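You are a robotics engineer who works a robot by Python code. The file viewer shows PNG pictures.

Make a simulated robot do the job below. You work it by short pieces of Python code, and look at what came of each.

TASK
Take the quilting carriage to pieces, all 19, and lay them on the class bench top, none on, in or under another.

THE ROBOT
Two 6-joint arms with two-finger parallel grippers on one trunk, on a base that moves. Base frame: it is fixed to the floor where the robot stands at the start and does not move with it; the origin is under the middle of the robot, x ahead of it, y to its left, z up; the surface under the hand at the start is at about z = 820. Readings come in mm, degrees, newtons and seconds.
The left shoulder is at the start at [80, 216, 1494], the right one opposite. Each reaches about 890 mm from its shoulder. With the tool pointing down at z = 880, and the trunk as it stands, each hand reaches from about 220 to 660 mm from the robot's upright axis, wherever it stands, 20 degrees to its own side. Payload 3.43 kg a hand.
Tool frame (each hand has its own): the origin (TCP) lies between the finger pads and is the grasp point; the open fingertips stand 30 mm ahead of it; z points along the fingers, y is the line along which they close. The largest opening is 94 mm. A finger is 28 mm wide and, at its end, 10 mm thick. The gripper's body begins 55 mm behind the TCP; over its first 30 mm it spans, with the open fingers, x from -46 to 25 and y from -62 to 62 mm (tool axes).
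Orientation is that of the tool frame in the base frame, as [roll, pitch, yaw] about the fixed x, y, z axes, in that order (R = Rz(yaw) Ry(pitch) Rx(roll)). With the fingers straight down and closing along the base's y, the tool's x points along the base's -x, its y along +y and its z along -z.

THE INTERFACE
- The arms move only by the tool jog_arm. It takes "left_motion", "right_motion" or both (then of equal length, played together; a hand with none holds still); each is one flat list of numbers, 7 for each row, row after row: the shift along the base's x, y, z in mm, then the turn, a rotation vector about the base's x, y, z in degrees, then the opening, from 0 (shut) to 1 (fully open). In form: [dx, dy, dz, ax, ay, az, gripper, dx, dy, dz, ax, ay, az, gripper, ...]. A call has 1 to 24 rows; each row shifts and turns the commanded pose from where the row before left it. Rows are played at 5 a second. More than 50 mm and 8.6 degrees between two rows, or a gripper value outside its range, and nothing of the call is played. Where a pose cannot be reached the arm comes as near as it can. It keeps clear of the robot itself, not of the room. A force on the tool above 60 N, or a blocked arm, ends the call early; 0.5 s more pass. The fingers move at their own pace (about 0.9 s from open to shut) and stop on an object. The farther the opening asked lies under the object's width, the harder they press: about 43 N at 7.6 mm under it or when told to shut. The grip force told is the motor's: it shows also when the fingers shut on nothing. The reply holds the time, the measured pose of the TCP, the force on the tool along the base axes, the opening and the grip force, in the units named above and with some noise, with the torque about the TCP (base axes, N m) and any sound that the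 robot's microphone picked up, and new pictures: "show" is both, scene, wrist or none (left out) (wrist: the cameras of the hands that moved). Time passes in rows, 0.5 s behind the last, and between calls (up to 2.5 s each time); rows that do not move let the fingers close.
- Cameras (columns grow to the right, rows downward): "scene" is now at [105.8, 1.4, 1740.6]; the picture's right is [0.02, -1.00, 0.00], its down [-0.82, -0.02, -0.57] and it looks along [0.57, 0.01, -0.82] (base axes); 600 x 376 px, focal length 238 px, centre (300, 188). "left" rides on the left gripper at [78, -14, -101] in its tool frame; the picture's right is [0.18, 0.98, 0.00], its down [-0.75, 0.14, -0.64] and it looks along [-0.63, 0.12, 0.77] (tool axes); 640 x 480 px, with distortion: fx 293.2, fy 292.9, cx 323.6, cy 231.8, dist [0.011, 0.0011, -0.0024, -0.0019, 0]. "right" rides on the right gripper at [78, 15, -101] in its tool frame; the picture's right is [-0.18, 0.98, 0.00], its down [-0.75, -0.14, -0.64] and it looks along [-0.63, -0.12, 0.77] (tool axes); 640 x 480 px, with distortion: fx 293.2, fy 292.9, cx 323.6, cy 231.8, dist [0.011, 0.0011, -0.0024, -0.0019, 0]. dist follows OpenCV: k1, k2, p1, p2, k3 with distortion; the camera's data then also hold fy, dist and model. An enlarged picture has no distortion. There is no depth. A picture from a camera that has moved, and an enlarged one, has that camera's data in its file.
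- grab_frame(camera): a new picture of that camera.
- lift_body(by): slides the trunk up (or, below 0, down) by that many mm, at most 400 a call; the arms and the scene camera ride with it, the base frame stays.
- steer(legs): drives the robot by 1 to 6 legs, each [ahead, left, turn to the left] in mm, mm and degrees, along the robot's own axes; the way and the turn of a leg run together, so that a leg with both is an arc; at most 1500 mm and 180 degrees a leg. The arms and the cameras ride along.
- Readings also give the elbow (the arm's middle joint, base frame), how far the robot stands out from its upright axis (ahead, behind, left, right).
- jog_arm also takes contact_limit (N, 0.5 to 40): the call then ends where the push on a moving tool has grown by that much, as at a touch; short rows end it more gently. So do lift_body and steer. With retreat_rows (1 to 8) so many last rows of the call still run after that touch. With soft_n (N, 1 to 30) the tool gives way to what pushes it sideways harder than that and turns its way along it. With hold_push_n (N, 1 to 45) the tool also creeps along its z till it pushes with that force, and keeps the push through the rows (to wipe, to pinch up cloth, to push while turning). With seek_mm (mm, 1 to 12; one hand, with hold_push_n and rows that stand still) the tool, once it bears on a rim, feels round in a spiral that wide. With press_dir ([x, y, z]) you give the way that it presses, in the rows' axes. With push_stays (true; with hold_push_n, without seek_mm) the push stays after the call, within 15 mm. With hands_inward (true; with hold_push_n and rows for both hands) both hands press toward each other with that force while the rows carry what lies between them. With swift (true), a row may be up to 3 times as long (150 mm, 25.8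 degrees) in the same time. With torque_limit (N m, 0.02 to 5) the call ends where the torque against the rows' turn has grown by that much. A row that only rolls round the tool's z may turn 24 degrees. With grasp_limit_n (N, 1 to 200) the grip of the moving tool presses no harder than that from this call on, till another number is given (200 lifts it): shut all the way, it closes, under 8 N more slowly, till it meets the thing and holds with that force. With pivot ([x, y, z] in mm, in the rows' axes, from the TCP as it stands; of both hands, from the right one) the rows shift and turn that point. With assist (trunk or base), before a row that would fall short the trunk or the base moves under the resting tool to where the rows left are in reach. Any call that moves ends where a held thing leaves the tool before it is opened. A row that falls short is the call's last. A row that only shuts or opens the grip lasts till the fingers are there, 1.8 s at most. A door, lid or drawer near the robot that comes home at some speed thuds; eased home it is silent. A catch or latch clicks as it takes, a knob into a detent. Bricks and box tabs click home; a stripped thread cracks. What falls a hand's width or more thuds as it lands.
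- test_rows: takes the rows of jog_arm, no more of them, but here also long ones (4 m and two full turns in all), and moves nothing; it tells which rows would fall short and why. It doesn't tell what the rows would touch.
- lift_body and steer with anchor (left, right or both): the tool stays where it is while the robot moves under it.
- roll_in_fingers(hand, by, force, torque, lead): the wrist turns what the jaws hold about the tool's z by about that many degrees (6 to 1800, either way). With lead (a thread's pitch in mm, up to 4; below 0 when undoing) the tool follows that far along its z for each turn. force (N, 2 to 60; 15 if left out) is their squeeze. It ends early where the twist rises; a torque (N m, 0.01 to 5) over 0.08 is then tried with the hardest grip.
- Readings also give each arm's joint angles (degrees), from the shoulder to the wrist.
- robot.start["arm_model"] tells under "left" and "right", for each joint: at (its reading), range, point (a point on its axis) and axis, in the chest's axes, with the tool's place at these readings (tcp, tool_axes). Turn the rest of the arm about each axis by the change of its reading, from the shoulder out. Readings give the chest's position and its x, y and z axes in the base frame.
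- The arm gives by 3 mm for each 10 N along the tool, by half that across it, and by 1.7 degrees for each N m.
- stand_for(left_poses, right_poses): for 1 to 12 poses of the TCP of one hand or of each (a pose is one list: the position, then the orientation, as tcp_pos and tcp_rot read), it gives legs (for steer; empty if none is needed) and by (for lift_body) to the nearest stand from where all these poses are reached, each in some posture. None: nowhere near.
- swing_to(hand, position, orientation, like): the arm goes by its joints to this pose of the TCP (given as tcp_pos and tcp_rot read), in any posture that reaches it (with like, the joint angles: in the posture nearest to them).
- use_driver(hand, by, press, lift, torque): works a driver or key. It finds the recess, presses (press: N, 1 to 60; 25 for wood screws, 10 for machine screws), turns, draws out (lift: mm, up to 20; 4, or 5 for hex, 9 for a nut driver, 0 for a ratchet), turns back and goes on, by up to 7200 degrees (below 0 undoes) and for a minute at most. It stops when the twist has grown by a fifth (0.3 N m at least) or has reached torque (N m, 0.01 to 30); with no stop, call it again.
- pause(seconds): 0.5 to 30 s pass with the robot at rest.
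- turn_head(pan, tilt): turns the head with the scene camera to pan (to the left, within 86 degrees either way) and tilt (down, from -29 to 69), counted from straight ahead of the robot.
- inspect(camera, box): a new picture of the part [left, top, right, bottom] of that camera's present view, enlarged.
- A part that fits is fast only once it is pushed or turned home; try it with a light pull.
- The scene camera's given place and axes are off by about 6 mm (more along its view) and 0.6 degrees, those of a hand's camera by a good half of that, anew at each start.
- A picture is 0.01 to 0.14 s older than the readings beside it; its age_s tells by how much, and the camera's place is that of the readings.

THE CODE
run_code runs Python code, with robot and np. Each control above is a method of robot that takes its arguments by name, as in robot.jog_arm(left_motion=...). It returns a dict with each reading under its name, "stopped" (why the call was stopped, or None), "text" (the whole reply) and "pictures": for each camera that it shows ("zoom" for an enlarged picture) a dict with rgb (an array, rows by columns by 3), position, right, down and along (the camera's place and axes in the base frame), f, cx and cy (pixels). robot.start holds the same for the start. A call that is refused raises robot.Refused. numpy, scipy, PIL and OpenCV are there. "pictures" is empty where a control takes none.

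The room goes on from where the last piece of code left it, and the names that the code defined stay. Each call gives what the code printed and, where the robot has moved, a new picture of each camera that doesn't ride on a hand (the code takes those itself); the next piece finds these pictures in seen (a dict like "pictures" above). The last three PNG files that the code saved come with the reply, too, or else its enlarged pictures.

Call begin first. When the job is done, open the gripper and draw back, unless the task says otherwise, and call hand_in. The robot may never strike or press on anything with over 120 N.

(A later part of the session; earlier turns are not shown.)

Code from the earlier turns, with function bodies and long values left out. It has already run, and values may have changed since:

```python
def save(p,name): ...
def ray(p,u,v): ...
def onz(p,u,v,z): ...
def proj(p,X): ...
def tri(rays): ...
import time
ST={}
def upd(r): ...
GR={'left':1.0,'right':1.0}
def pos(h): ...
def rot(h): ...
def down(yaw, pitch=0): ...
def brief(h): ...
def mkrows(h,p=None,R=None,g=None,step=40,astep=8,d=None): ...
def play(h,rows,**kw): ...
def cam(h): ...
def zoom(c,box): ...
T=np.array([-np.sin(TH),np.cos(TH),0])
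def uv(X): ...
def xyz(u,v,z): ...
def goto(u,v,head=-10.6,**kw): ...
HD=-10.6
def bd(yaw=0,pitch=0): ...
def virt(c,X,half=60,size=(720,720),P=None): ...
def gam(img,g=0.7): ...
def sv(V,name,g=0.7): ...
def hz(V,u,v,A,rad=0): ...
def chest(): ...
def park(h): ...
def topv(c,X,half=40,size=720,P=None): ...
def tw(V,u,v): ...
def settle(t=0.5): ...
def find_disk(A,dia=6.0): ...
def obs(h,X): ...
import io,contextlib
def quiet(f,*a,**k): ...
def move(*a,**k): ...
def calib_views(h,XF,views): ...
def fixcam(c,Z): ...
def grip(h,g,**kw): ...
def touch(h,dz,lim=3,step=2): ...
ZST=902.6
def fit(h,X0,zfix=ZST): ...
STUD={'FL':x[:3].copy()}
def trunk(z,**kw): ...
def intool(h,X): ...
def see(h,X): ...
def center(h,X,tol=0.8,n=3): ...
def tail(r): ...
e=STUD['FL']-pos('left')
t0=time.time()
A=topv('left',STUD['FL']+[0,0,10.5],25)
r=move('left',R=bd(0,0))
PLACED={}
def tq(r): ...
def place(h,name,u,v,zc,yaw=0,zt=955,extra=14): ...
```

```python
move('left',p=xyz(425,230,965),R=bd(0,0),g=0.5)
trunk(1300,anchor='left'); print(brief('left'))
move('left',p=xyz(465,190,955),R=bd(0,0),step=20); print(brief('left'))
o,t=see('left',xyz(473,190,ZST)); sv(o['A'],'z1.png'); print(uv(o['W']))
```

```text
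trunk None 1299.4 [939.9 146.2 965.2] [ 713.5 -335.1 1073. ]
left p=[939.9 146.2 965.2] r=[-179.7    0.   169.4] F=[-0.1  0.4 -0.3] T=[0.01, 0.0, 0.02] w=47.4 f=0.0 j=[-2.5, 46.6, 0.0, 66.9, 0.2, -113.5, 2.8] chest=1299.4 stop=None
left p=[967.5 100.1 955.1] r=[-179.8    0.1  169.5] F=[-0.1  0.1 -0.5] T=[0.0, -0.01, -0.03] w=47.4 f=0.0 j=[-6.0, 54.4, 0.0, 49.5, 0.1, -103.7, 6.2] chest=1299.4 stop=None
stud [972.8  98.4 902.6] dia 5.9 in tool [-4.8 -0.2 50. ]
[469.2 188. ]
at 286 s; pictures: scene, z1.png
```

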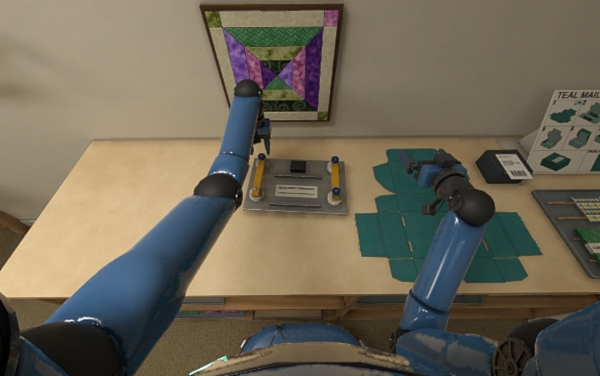

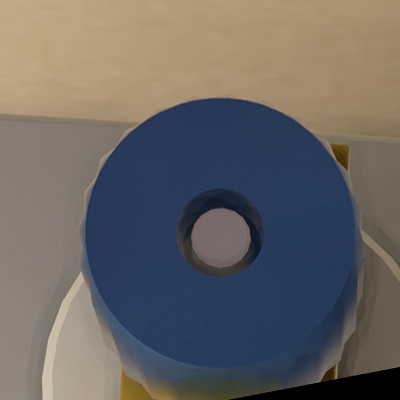

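```python
STUD['BL']=o['W'].copy()
def around(h,k,z,g,yaw=0,zh=945):
    move(h,p=[*STUD[k][:2],zh],R=bd(yaw,0),g=g,step=20)
    o,t=see(h,STUD[k])
    if np.linalg.norm(o['W']-STUD[k])>4: raise RuntimeError('stud moved?')
    r=move(h,d=[*(o['W']-pos(h))[:2],z-pos(h)[2]],step=8,contact_limit=5)
    if r['stopped']: raise RuntimeError('touch on the way down')
    o,t=center(h,STUD[k],tol=1.0); print(brief(h)); return o
o=around('left','BL',920.5,0.45)
t0=time.time()
r=upd(robot.roll_in_fingers(hand='left',by=-1800,force=20,torque=0.8,lead=-1.25)); print(tail(r)); print(brief('left'),time.time()-t0)
save(zoom('left',[220,80,440,245]),'z1.png')
```

```text
stud [971.6  97.8 902.6] dia 5.85 in tool [ 0.5 -2.  44.3]
stud [972.9  98.7 902.6] dia 5.91 in tool [ 0.3  1.3 17.3]
stud [973.1  99.2 902.6] dia 5.95 in tool [-0.4 -0.3 16.8]
left p=[972.8  99.5 919.4] r=[179.8   0.  169.5] F=[-0.5 -0.2  0.9] T=[0.01, -0.01, 0.0] w=42.5 f=0.1 j=[-6.1, 55.3, 0.0, 41.4, -0.2, -96.8, 6.3] chest=1299.4 stop=None
fingers rolled: -860.0; strokes: 6
left p=[972.3  99.1 923.1] r=[179.5   0.7 -51.1] F=[-0.6  0.3 -0.3] T=[-0.03, 0.01, 0.02] w=43.4 f=0.1 j=[-6.0, 56.0, 0.0, 40.7, 0.0, -97.6, 145.7] chest=1299.4 stop=None 161.0774655342102
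at 351 s; pictures: scene, z1.png
```

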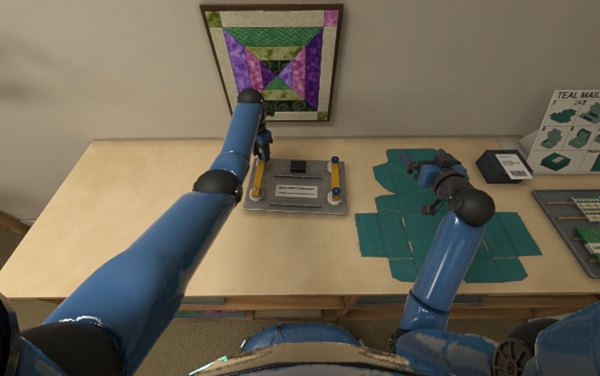

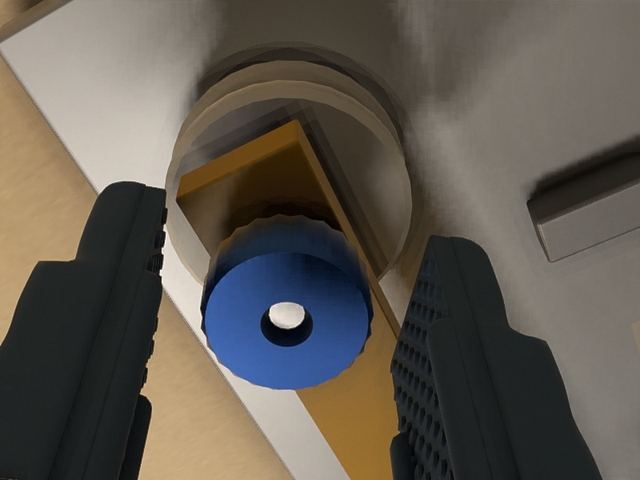

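```python
r=upd(robot.roll_in_fingers(hand='left',by=-1800,force=20,torque=0.8,lead=-1.25)); print(tail(r)); print(brief('left'),time.time()-t0)
save(zoom('left',[220,80,440,245]),'z1.png')
```

```text
fingers rolled: -900.0; strokes: 6; stopped: it has come off its thread and is still held
left p=[971.7  99.4 932.8] r=[179.5   0.6 -51.1] F=[ 0.3 -0.8 -0.3] T=[-0.01, -0.01, 0.02] w=27.4 f=21.1 j=[-6.0, 56.0, 0.0, 42.4, 0.1, -99.1, 145.6] chest=1299.4 stop=it has come off its thread and is still held 334.7389588356018
at 420 s; pictures: scene, z1.png
```

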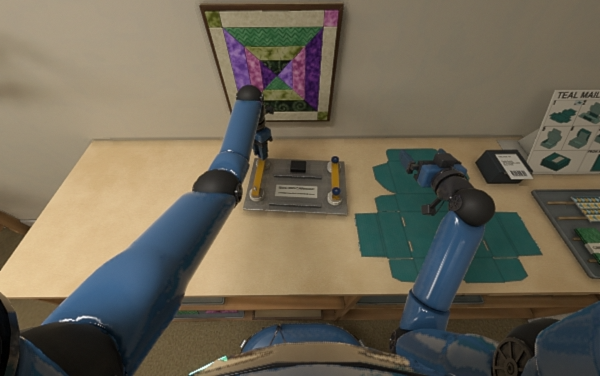

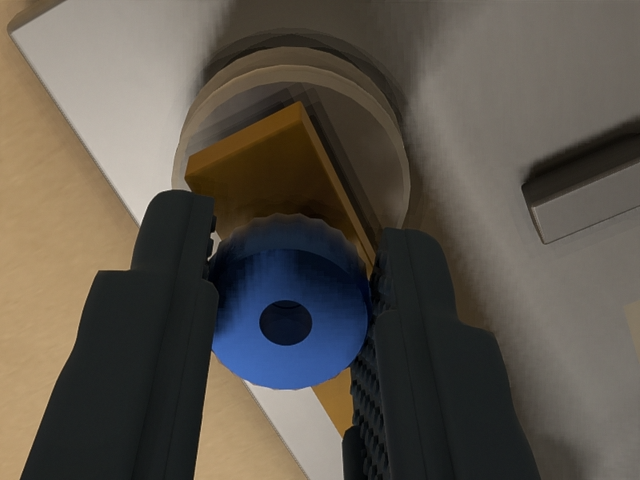

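```python
GR['left']=0.0
r=move('left',d=[0,0,25],step=4,contact_limit=8,grasp_limit_n=20); print(brief('left'))
assert not r['stopped']
r=move('left',R=bd(70,0)); r=move('left',R=bd(0,0)); print(brief('left'))
save(zoom('left',[200,40,460,245]),'z1.png')
place('left','nutBL',440,320,854)
sv(topv('left',xyz(440,320,830),50),'z2.png')
```

```text
left p=[971.   99.8 957.3] r=[179.5   0.5 -51.1] F=[ 0.6  0.4 -0.4] T=[0.0, 0.0, 0.0] w=27.4 f=20.6 j=[-6.1, 56.1, 0.0, 46.4, 0.1, -103.3, 145.8] chest=1299.5 stop=None
left p=[972.   98.1 956.9] r=[179.9  -0.1 169.5] F=[-0.3  0.2  0.7] T=[0.02, 0.01, -0.05] w=27.4 f=21.3 j=[-6.0, 55.7, 0.0, 47.3, -0.1, -103.1, 6.3] chest=1299.4 stop=None
down: stopped in row 10 (left hand): the force on the tool changed by as much as was asked; the  | z 853.2 exp 854 F [-0.5, 0.5, 0.1] w 27.4
placed nutBL left p=[967.9 236.5 955.5] r=[-179.6    0.4  169. ] F=[ 0.  -0.1 -0.3] T=[-0.03, -0.05, -0.01] w=41.3 f=0.0 j=[6.4, 48.3, 0.0, 61.7, 0.5, -109.6, -6.4] chest=1299.4 stop=None
at 435 s; pictures: scene, z1.png, z2.png
```

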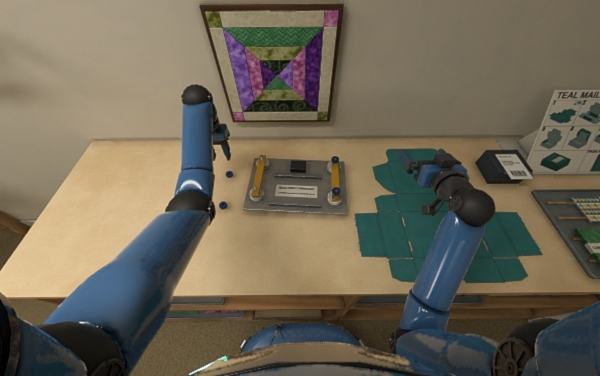

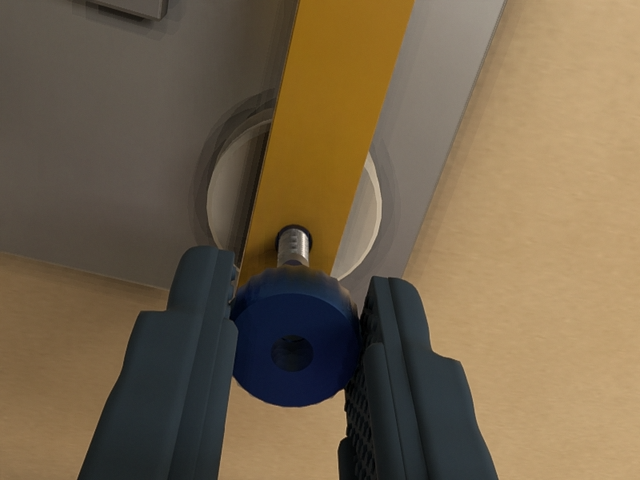

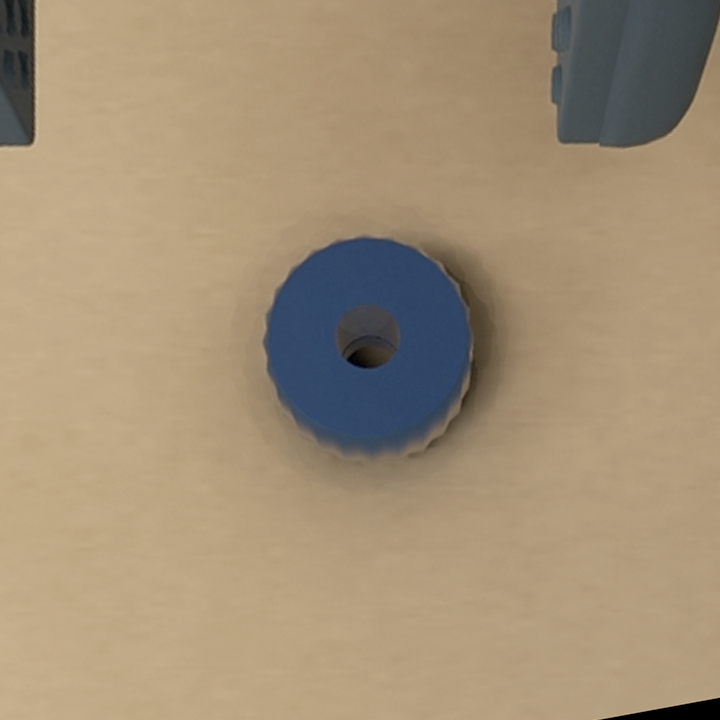

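```python
STUD['BL'][:2]=[972.8,98.7]
move('left',p=xyz(430,230,960),R=bd(0,0),g=0.45,step=25)
trunk(1390,anchor='left')
def barpose(a,b):
    m=(STUD[a]+STUD[b])/2; d=STUD[b]-STUD[a]; return m,np.degrees(np.arctan2(d[1],d[0]))-HD
m,yb=barpose('FL','BL'); print(m,yb)
move('left',p=[m[0],m[1],950],R=bd(yb,0),step=25)
settle(); A=topv('left',[m[0],m[1],887],90,900); sv(A,'z1.png'); print(brief('left'))
r=move('left',p=[m[0],m[1],908.5],R=bd(yb,0),step=8,contact_limit=5)
settle(); A=topv('left',[*pos('left')[:2],887],40); sv(A,'z2.png'); print(brief('left'))
```

```text
trunk None 1389.3 [940.1 146.8 958. ] [ 713.6 -334.4 1163.1]
[905.  116.3 902.6] -3.962333380236373
left p=[905.2 118.8 949.5] r=[179.8   0.  165.4] F=[ 0.9  0.4 -1.3] T=[0.0, 0.0, -0.02] w=42.4 f=0.0 j=[-6.2, 37.6, 0.0, 64.2, -0.2, -101.9, 2.4] chest=1389.4 stop=None
left p=[905.2 113.3 909.3] r=[-179.7   -0.1  165.5] F=[-0.5 -0.5  0. ] T=[0.03, 0.03, 0.0] w=42.4 f=0.1 j=[-6.4, 37.4, 0.0, 57.5, 0.3, -95.0, 2.7] chest=1389.4 stop=None
at 442 s; pictures: scene, z1.png, z2.png
```

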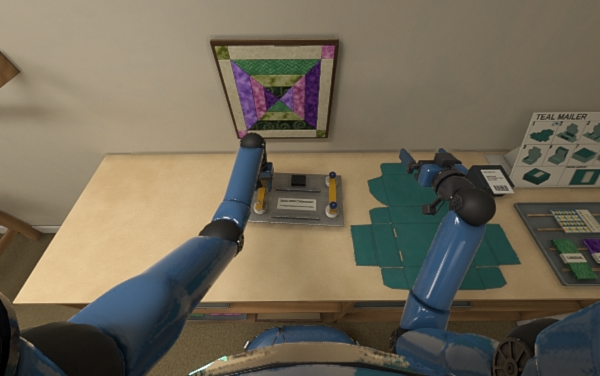

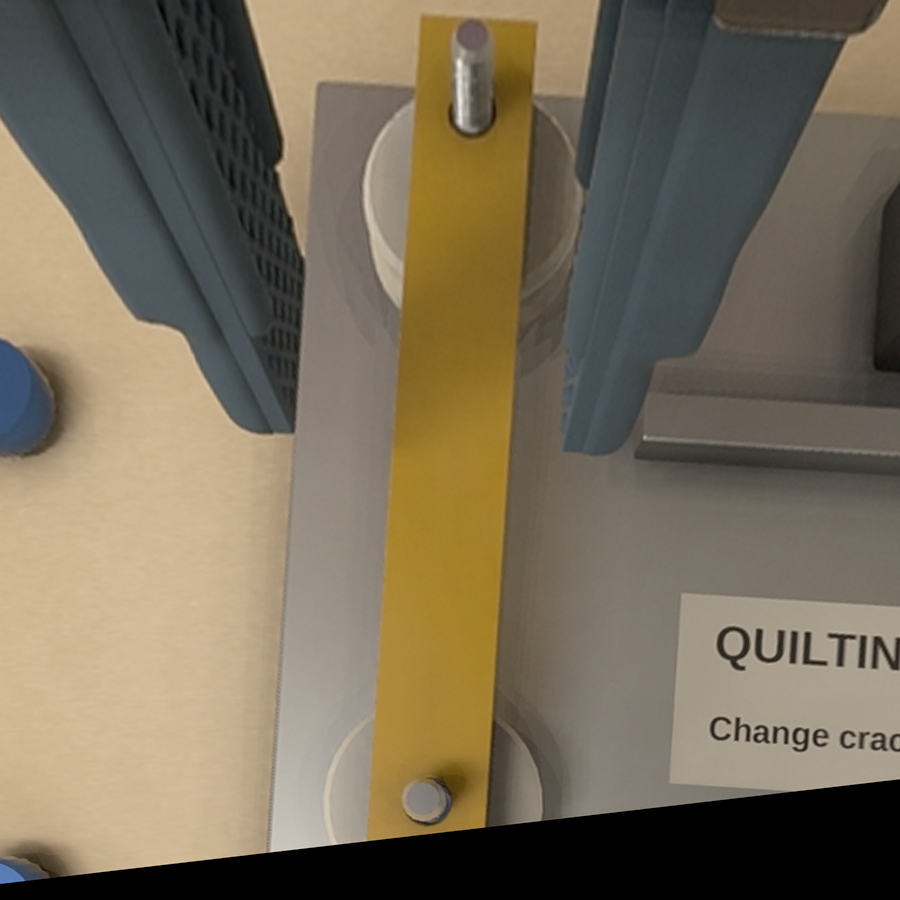

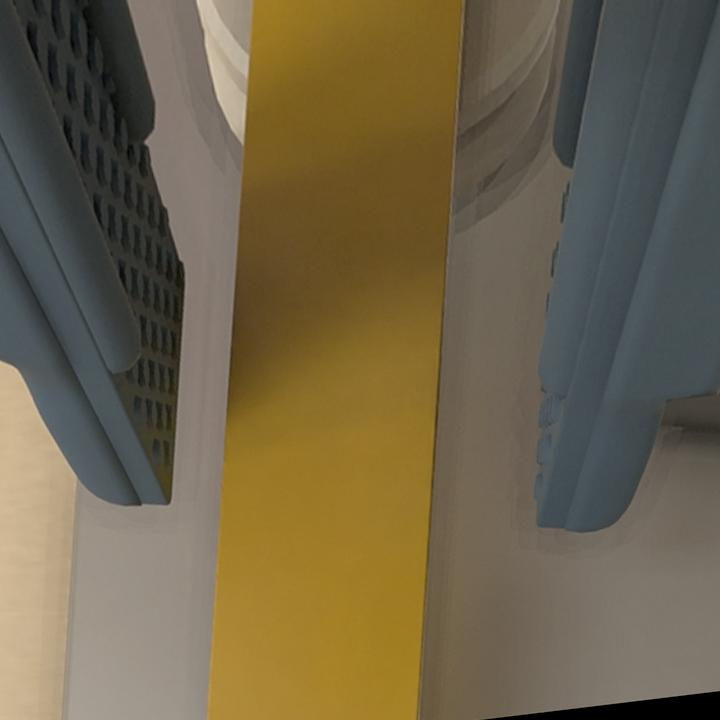

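```python
move('left',d=T*2.6+np.array([0,0,-0.5]),test=False)
grip('left',0,grasp_limit_n=25); settle(1); print(brief('left'))
for i in range(4):
    r=move('left',d=[0,0,8],step=2,contact_limit=8); print(brief('left'))
    if r['stopped']: break
save(cam('left'),'l.png'); save(zoom('scene',[230,150,310,230]),'z2.png')
```

```text
left p=[905.6 117.7 909.2] r=[-179.7   -0.2  165.5] F=[0.3 0.  0.9] T=[-0.03, -0.05, 0.01] w=23.5 f=21.6 j=[-6.1, 37.4, 0.0, 57.4, 0.4, -94.9, 2.4] chest=1389.4 stop=None
left p=[904.9 117.7 915.9] r=[-179.6   -0.2  165.4] F=[-0.2 -0.5 -1.4] T=[-0.03, 0.0, -0.03] w=23.5 f=22.4 j=[-6.1, 37.3, 0.0, 59.0, 0.4, -96.3, 2.4] chest=1389.4 stop=None
left p=[905.9 116.  924.9] r=[-179.7   -0.1  165.4] F=[-0.6  0.6 -0.6] T=[-0.01, 0.0, -0.03] w=23.5 f=21.9 j=[-6.1, 37.5, 0.0, 60.2, 0.4, -97.7, 2.4] chest=1389.4 stop=None
left p=[905.9 116.3 932.3] r=[-179.6   -0.2  165.5] F=[ 0.9  0.9 -1.4] T=[0.03, -0.02, -0.01] w=23.5 f=22.1 j=[-6.2, 37.6, 0.0, 61.3, 0.4, -99.0, 2.5] chest=1389.4 stop=None
left p=[905.6 117.4 940.3] r=[-179.6   -0.2  165.5] F=[ 0.2  0.4 -0.7] T=[0.02, -0.04, 0.0] w=23.5 f=22.5 j=[-6.2, 37.6, 0.0, 62.7, 0.4, -100.3, 2.5] chest=1389.4 stop=None
at 450 s; pictures: scene, l.png, z2.png
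```

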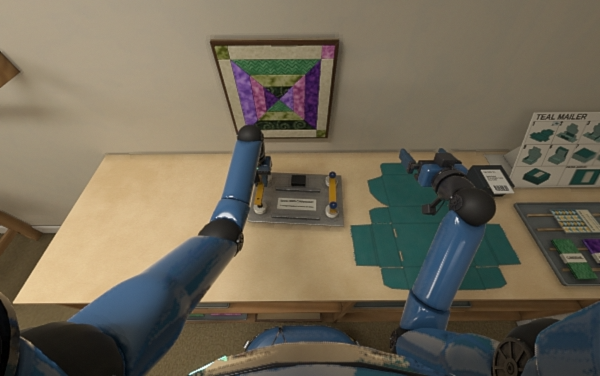

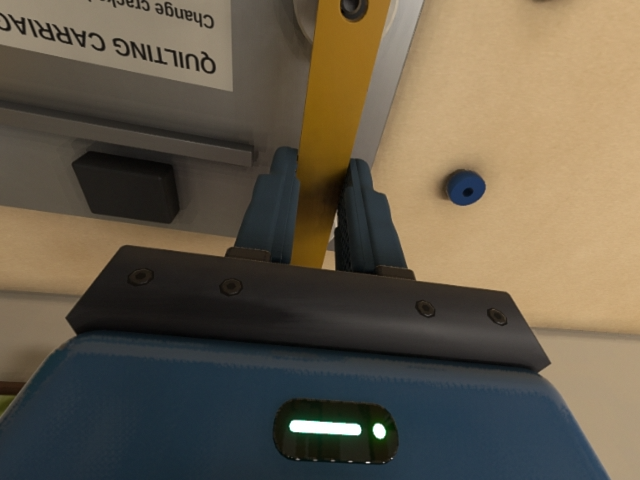

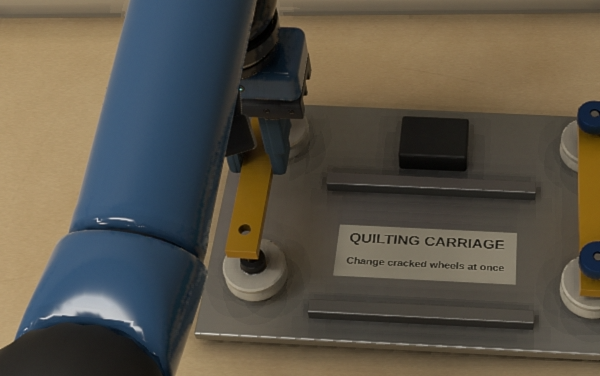

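```python
move('left',d=[0,0,20],step=10,contact_limit=8)
place('left','barL',230,650,852.5,yaw=0,zt=960)
sv(topv('left',xyz(230,650,830),110),'z1.png')
```

```text
down: stopped in row 8 (left hand): the force on the tool changed by as much as was asked; the c | z 851.7 exp 852.5 F [-1.0, 1.0, -0.9] w 23.5
placed barL left p=[821.1 598.4 960.4] r=[-179.9   -0.1  169.3] F=[ 0.4 -0.1  0.1] T=[-0.03, -0.03, 0.05] w=37.4 f=0.1 j=[45.0, 35.7, 0.0, 69.7, 0.0, -105.5, -44.9] chest=1389.4 stop=None
at 463 s; pictures: scene, z1.png
```

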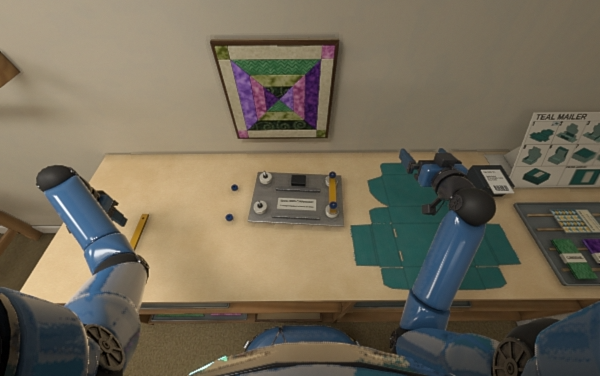

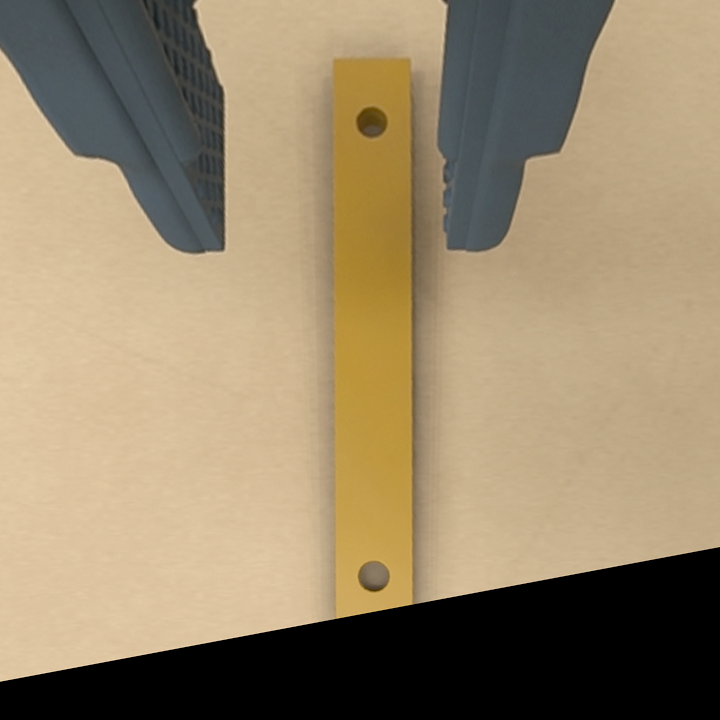

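```python
move('left',p=xyz(330,330,955),R=bd(0,0),g=0.42)
move('left',p=[*STUD['FL'][:2],945],R=bd(0,0),step=25); settle()
A=topv('left',[*STUD['FL'][:2],877],35); sv(A,'z1.png'); print(brief('left'))
r=move('left',p=[*STUD['FL'][:2],899.5],R=bd(0,0),step=8,contact_limit=5); settle()
A=topv('left',[*pos('left')[:2],877],35); sv(A,'z2.png'); print(brief('left'))
```

```text
left p=[835.3 133.5 944.7] r=[-179.8   -0.1  169.3] F=[-0.4  0.2  1. ] T=[0.01, -0.03, -0.01] w=39.6 f=0.0 j=[-6.7, 24.9, 0.0, 85.2, 0.1, -110.2, 6.9] chest=1389.4 stop=None
left p=[837.6 133.9 900.7] r=[-179.9   -0.1  169.8] F=[ 0.1 -0.2 -0.4] T=[0.02, 0.03, 0.0] w=39.6 f=0.1 j=[-6.6, 23.9, 0.0, 78.5, 0.1, -102.5, 7.2] chest=1389.4 stop=None
at 471 s; pictures: scene, z1.png, z2.png
```

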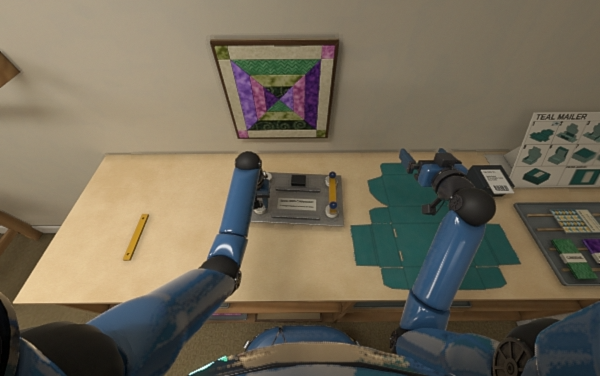

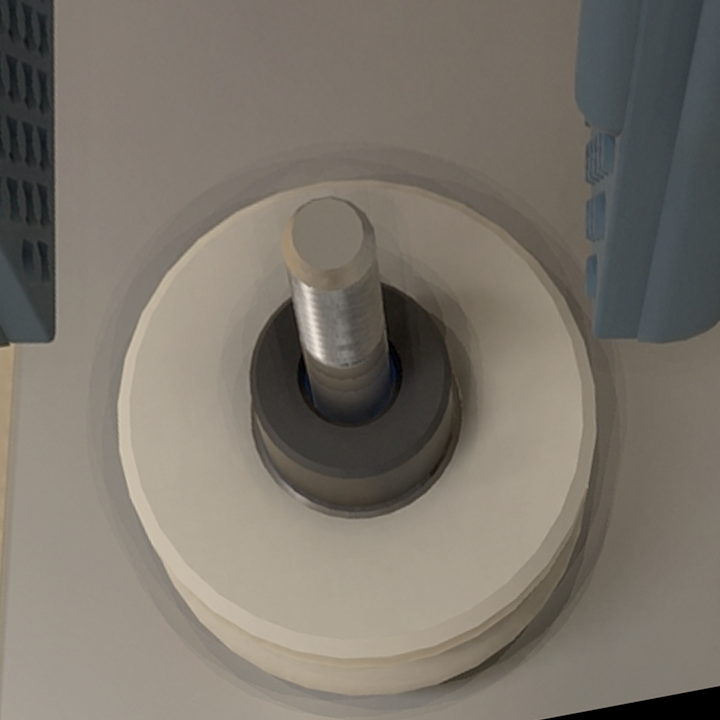

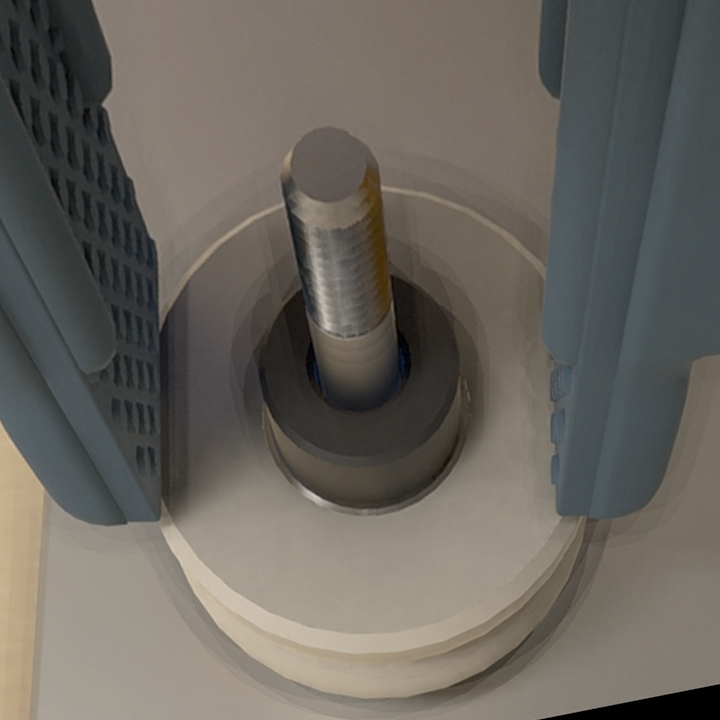

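```python
def draw(h,zto,f=15,wexp=None):
    grip(h,0,grasp_limit_n=f); settle(0.7); print('grip',brief(h))
    if wexp and abs(ST[h+'_grip_width']-wexp)>3: raise RuntimeError('odd width')
    r=move(h,d=[0,0,zto-pos(h)[2]],step=4,contact_limit=7); print('up',brief(h))
    if r['stopped']: raise RuntimeError('stopped while drawing off')
move('left',d=[0,0,-1],test=False)
draw('left',955,15,19.5)
save(zoom('left',[200,20,460,245]),'z1.png')
```

```text
grip left p=[837.3 135.1 898.1] r=[-179.8    0.3  169.7] F=[-1.3 -1.5  0.1] T=[-0.08, 0.05, -0.04] w=19.3 f=12.6 j=[-6.5, 23.6, 0.0, 78.9, 0.1, -102.2, 7.1] chest=1389.4 stop=None
up left p=[837.5 136.1 956.9] r=[180.    0.3 169.7] F=[ 0.   1.3 -0.2] T=[-0.02, -0.01, -0.04] w=19.3 f=12.7 j=[-6.4, 25.4, 0.0, 86.5, 0.0, -111.5, 7.0] chest=1389.4 stop=None
at 478 s; pictures: scene, z1.png
```

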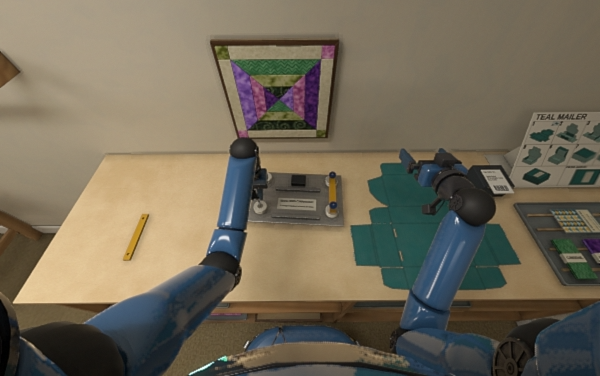

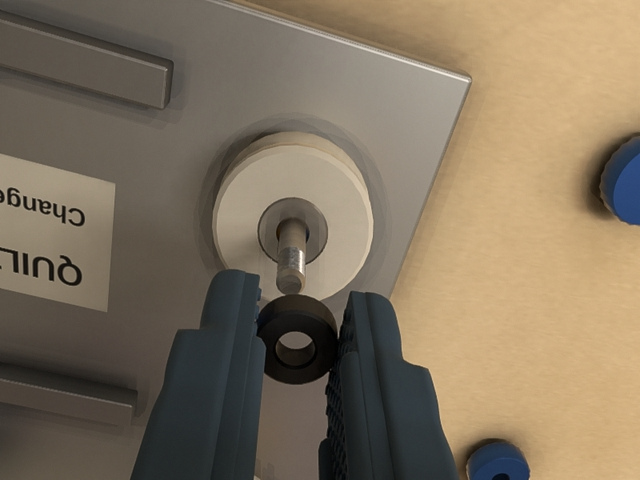

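```python
place('left','spUFL',300,390,852)
sv(topv('left',xyz(300,390,830),50),'z1.png')
def over(h,k,z,g,ztop,yaw=0,name='z2.png'):
    move(h,p=[*STUD[k][:2],950],R=bd(yaw,0),g=g,step=25); settle(0.5)
    move(h,p=[*STUD[k][:2],z+25],R=bd(yaw,0),step=15)
    r=move(h,p=[*STUD[k][:2],z],R=bd(yaw,0),step=5,contact_limit=5); settle()
    A=topv(h,[*pos(h)[:2],ztop],40); sv(A,name); print(brief(h)); return A
A=over('left','FL',881,0.74,867)
```

```text
down: stopped in row 10 (left hand): the force on the tool changed by as much as was asked; the  | z 850.5 exp 852 F [0.8, -0.1, 0.2] w 19.3
placed spUFL left p=[842.8 326.9 954.7] r=[-179.9    0.2  169.3] F=[-0.3 -0.3  1.2] T=[-0.04, 0.01, 0.03] w=33.3 f=0.0 j=[16.0, 23.1, 0.0, 89.7, 0.1, -112.6, -15.9] chest=1389.3 stop=None
left p=[836.3 134.9 880. ] r=[179.9   0.  169.4] F=[ 0.2 -0.2 -0.6] T=[0.0, -0.03, 0.01] w=69.1 f=0.1 j=[-6.6, 23.5, 0.0, 75.6, -0.2, -99.0, 6.7] chest=1389.4 stop=None
at 493 s; pictures: scene, z1.png, z2.png
```

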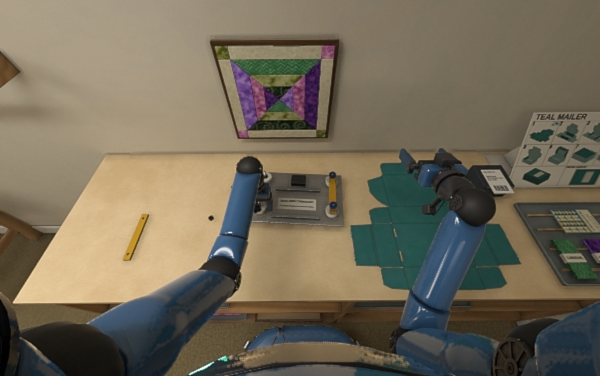

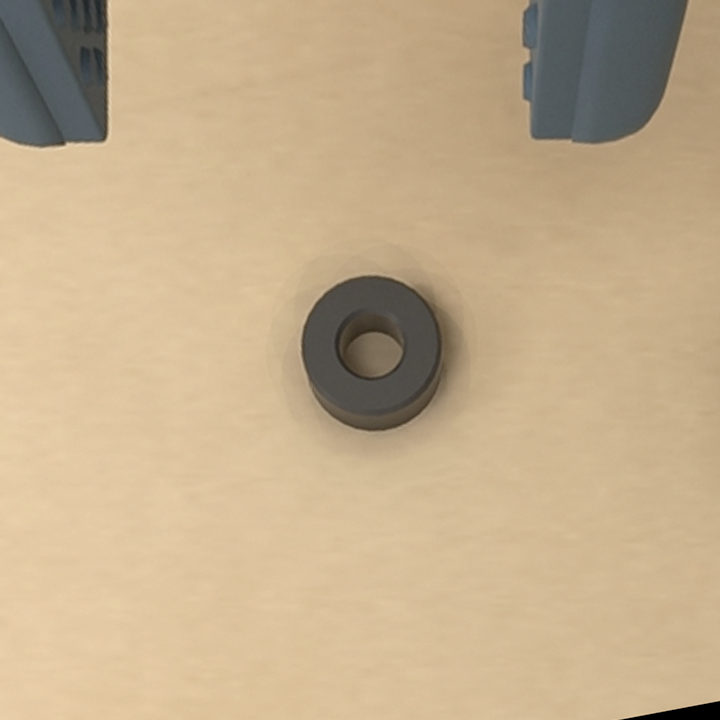

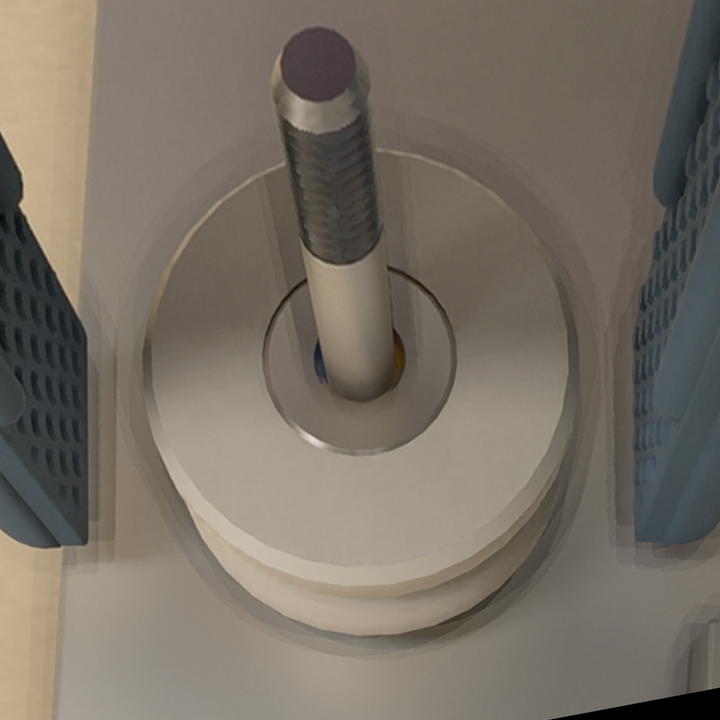

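```python
move('left',d=[0,0,1.2],test=False)
draw('left',955,15,49)
save(zoom('left',[180,20,480,245]),'z1.png')
save(zoom('scene',[230,150,310,230]),'z2.png')
```

```text
grip left p=[838.7 134.7 881.5] r=[-179.7    0.   169.8] F=[-0.9 -2.7  0. ] T=[-0.02, 0.03, 0.03] w=49.2 f=12.6 j=[-6.4, 23.8, 0.0, 75.5, 0.5, -99.2, 7.0] chest=1389.4 stop=None
up left p=[838.9 135.7 956.5] r=[-179.7    0.   169.7] F=[-0.2  0.6 -0.8] T=[-0.01, -0.01, 0.03] w=49.2 f=12.4 j=[-6.3, 25.7, 0.0, 86.0, 0.4, -111.7, 7.0] chest=1389.4 stop=None
at 501 s; pictures: scene, z1.png, z2.png
```

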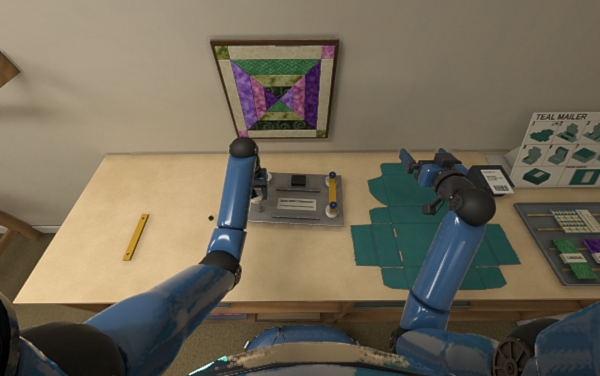

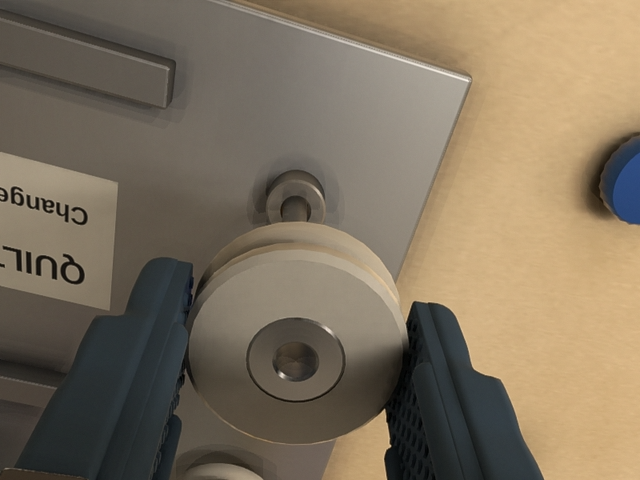

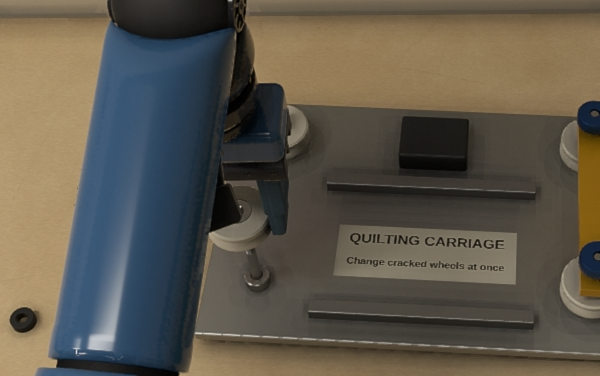

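```python
place('left','wheelFL',300,545,853)
sv(topv('left',xyz(300,545,838),50),'z1.png')
A=over('left','FL',870.8,0.42,849)
```

```text
down: stopped in row 9 (left hand): the force on the tool changed by as much as was asked; the c | z 850.9 exp 853 F [1.0, 0.3, 0.9] w 49.2
placed wheelFL left p=[870.7 482.3 956.2] r=[180.    0.1 169.3] F=[ 0.6 -0.5  0.2] T=[0.0, 0.0, 0.02] w=63.5 f=0.1 j=[32.0, 33.8, 0.0, 72.4, 0.1, -106.2, -31.9] chest=1389.3 stop=None
left p=[836.6 133.9 872.5] r=[-179.7   -0.4  169.4] F=[-0.3  0.   1. ] T=[0.0, 0.02, 0.0] w=39.2 f=0.0 j=[-6.5, 23.6, 0.0, 74.2, 0.3, -98.1, 6.7] chest=1389.4 stop=None
at 518 s; pictures: scene, z1.png, z2.png
```

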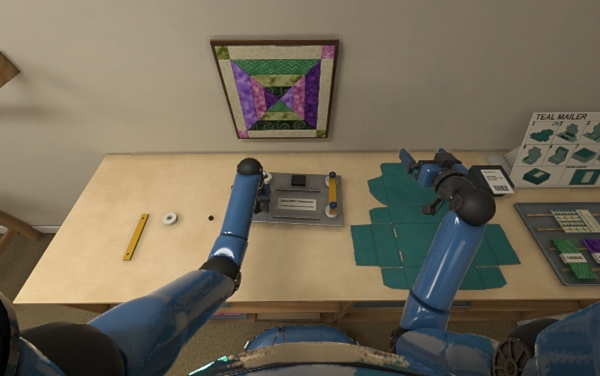

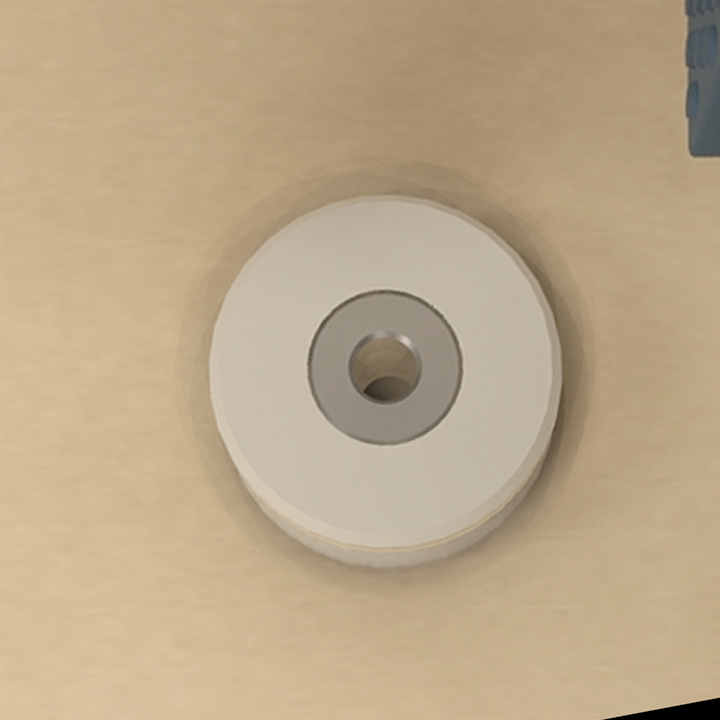

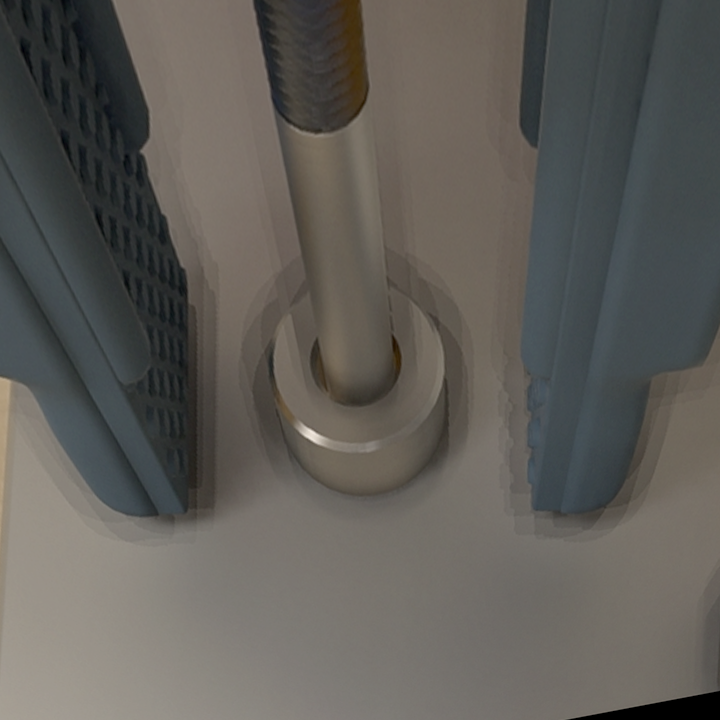

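```python
move('left',d=[0,0,-1.5],test=False)
draw('left',955,15,19.5)
save(zoom('left',[180,20,480,245]),'z1.png')
place('left','spLFL',300,460,853)
sv(topv('left',xyz(300,460,830),120),'z2.png')
```

```text
grip left p=[835.  135.1 872.1] r=[-179.7   -0.5  169.3] F=[-1.  -0.6  0.5] T=[0.01, 0.02, 0.0] w=19.1 f=12.4 j=[-6.5, 23.6, 0.0, 73.9, 0.3, -98.0, 6.7] chest=1389.4 stop=None
up left p=[836.8 136.4 953.6] r=[-179.7   -0.5  169.3] F=[-0.5 -1.1 -0.7] T=[0.0, -0.04, -0.04] w=19.1 f=11.5 j=[-6.4, 25.6, 0.0, 85.8, 0.3, -111.8, 6.6] chest=1389.4 stop=None
down: stopped in row 9 (left hand): the force on the tool changed by as much as was asked; the c | z 852.8 exp 853 F [-1.0, -0.1, 0.1] w 19.1
placed spLFL left p=[855.3 397.9 952.7] r=[-179.9   -0.3  169.4] F=[-0.2 -0.5 -0.8] T=[-0.02, -0.01, -0.02] w=33.2 f=0.1 j=[23.8, 26.9, 0.0, 83.4, 0.0, -110.6, -23.7] chest=1389.3 stop=None
at 536 s; pictures: scene, z1.png, z2.png
```

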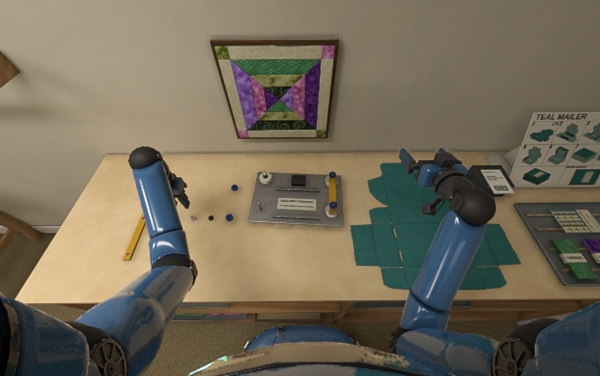

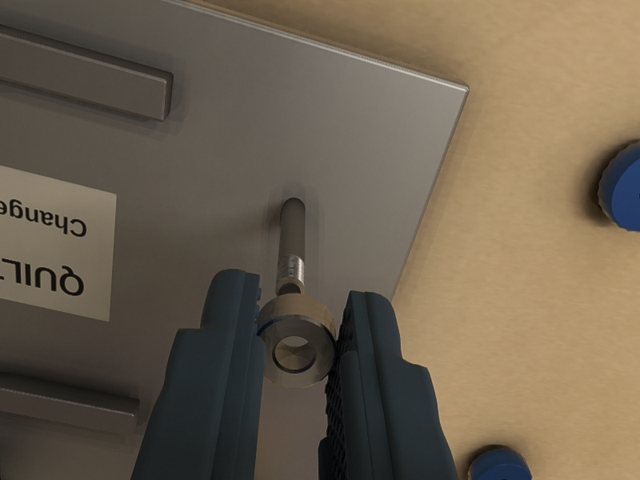

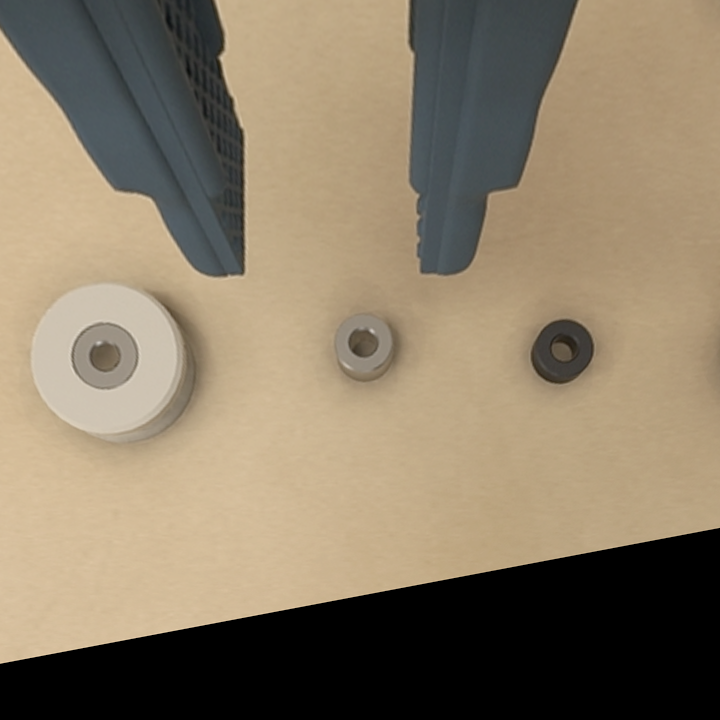

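```python
move('left',p=xyz(440,270,955),R=bd(0,0),g=0.42,step=30)
trunk(1290,anchor='left')
A=over('left','BL',899.5,0.42,877)
```

```text
trunk None 1290.3 [961.9 185.4 954. ] [ 713.3 -334.4 1065. ]
left p=[971.1  99.7 900.8] r=[179.9   0.  169.4] F=[ 0.8 -0.6 -0.2] T=[-0.02, 0.03, -0.02] w=39.0 f=0.0 j=[-5.9, 54.8, 0.0, 41.2, -0.1, -95.9, 6.1] chest=1290.3 stop=None
at 545 s; pictures: scene, z2.png
```

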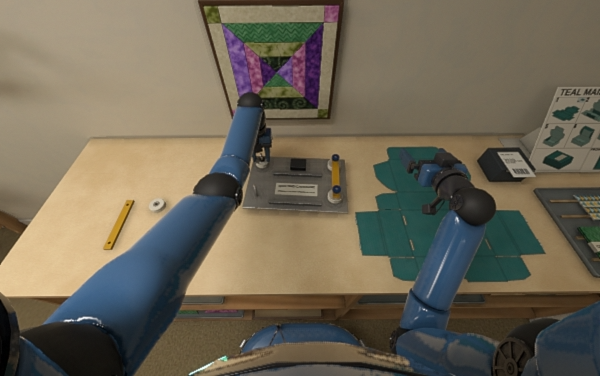

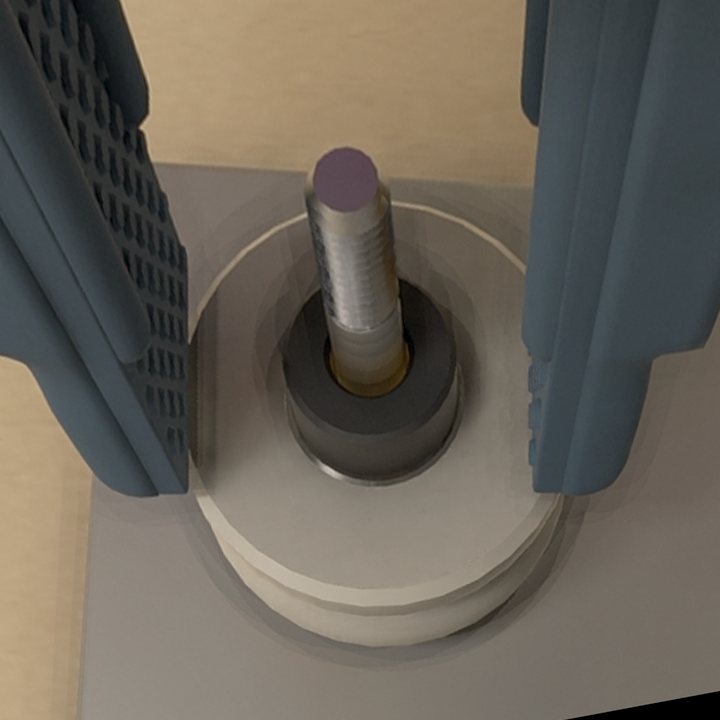

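```python
def nudge(h,A,px,py,dz=0):
    W=tw(A,px,py); d=W-A['X']; d[2]=dz
    if np.linalg.norm(d)>0.7: move(h,d=d,test=False)
nudge('left',A,369,352,-1)
draw('left',955,15,19.5)
save(zoom('left',[180,20,480,245]),'z1.png')
place('left','spUBL',440,390,852)
sv(topv('left',xyz(440,390,830),100),'z3.png')
A=over('left','BL',882.5,0.74,867)
```

```text
grip left p=[972.   98.9 899.8] r=[-179.7    0.2  169.4] F=[0.  0.5 0.4] T=[0.02, -0.04, 0.01] w=19.2 f=11.9 j=[-6.0, 54.8, 0.0, 40.9, 0.2, -95.3, 6.1] chest=1290.3 stop=None
up left p=[972.6  97.9 954.3] r=[-179.7    0.2  169.4] F=[ 0.1 -0.1  0. ] T=[0.0, -0.01, -0.02] w=19.2 f=12.5 j=[-5.9, 55.7, 0.0, 48.8, 0.2, -104.1, 6.1] chest=1290.3 stop=None
down: stopped in row 10 (left hand): the force on the tool changed by as much as was asked; the  | z 852.4 exp 852 F [0.1, -1.2, 0.7] w 19.2
placed spUBL left p=[979.4 303.7 956.6] r=[179.8  -0.2 169.3] F=[ 0.1 -0.9 -0.4] T=[-0.04, 0.01, 0.0] w=33.4 f=0.0 j=[12.6, 51.6, 0.0, 57.3, -0.2, -108.9, -12.6] chest=1290.3 stop=None
left p=[972.7  99.8 883.3] r=[179.9  -0.1 169.4] F=[ 0.8 -0.3 -0.6] T=[0.01, 0.03, 0.0] w=69.3 f=0.1 j=[-6.0, 56.0, 0.0, 35.3, -0.1, -91.5, 6.1] chest=1290.3 stop=None
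at 568 s; pictures: scene, z1.png, z3.png, z2.png
```

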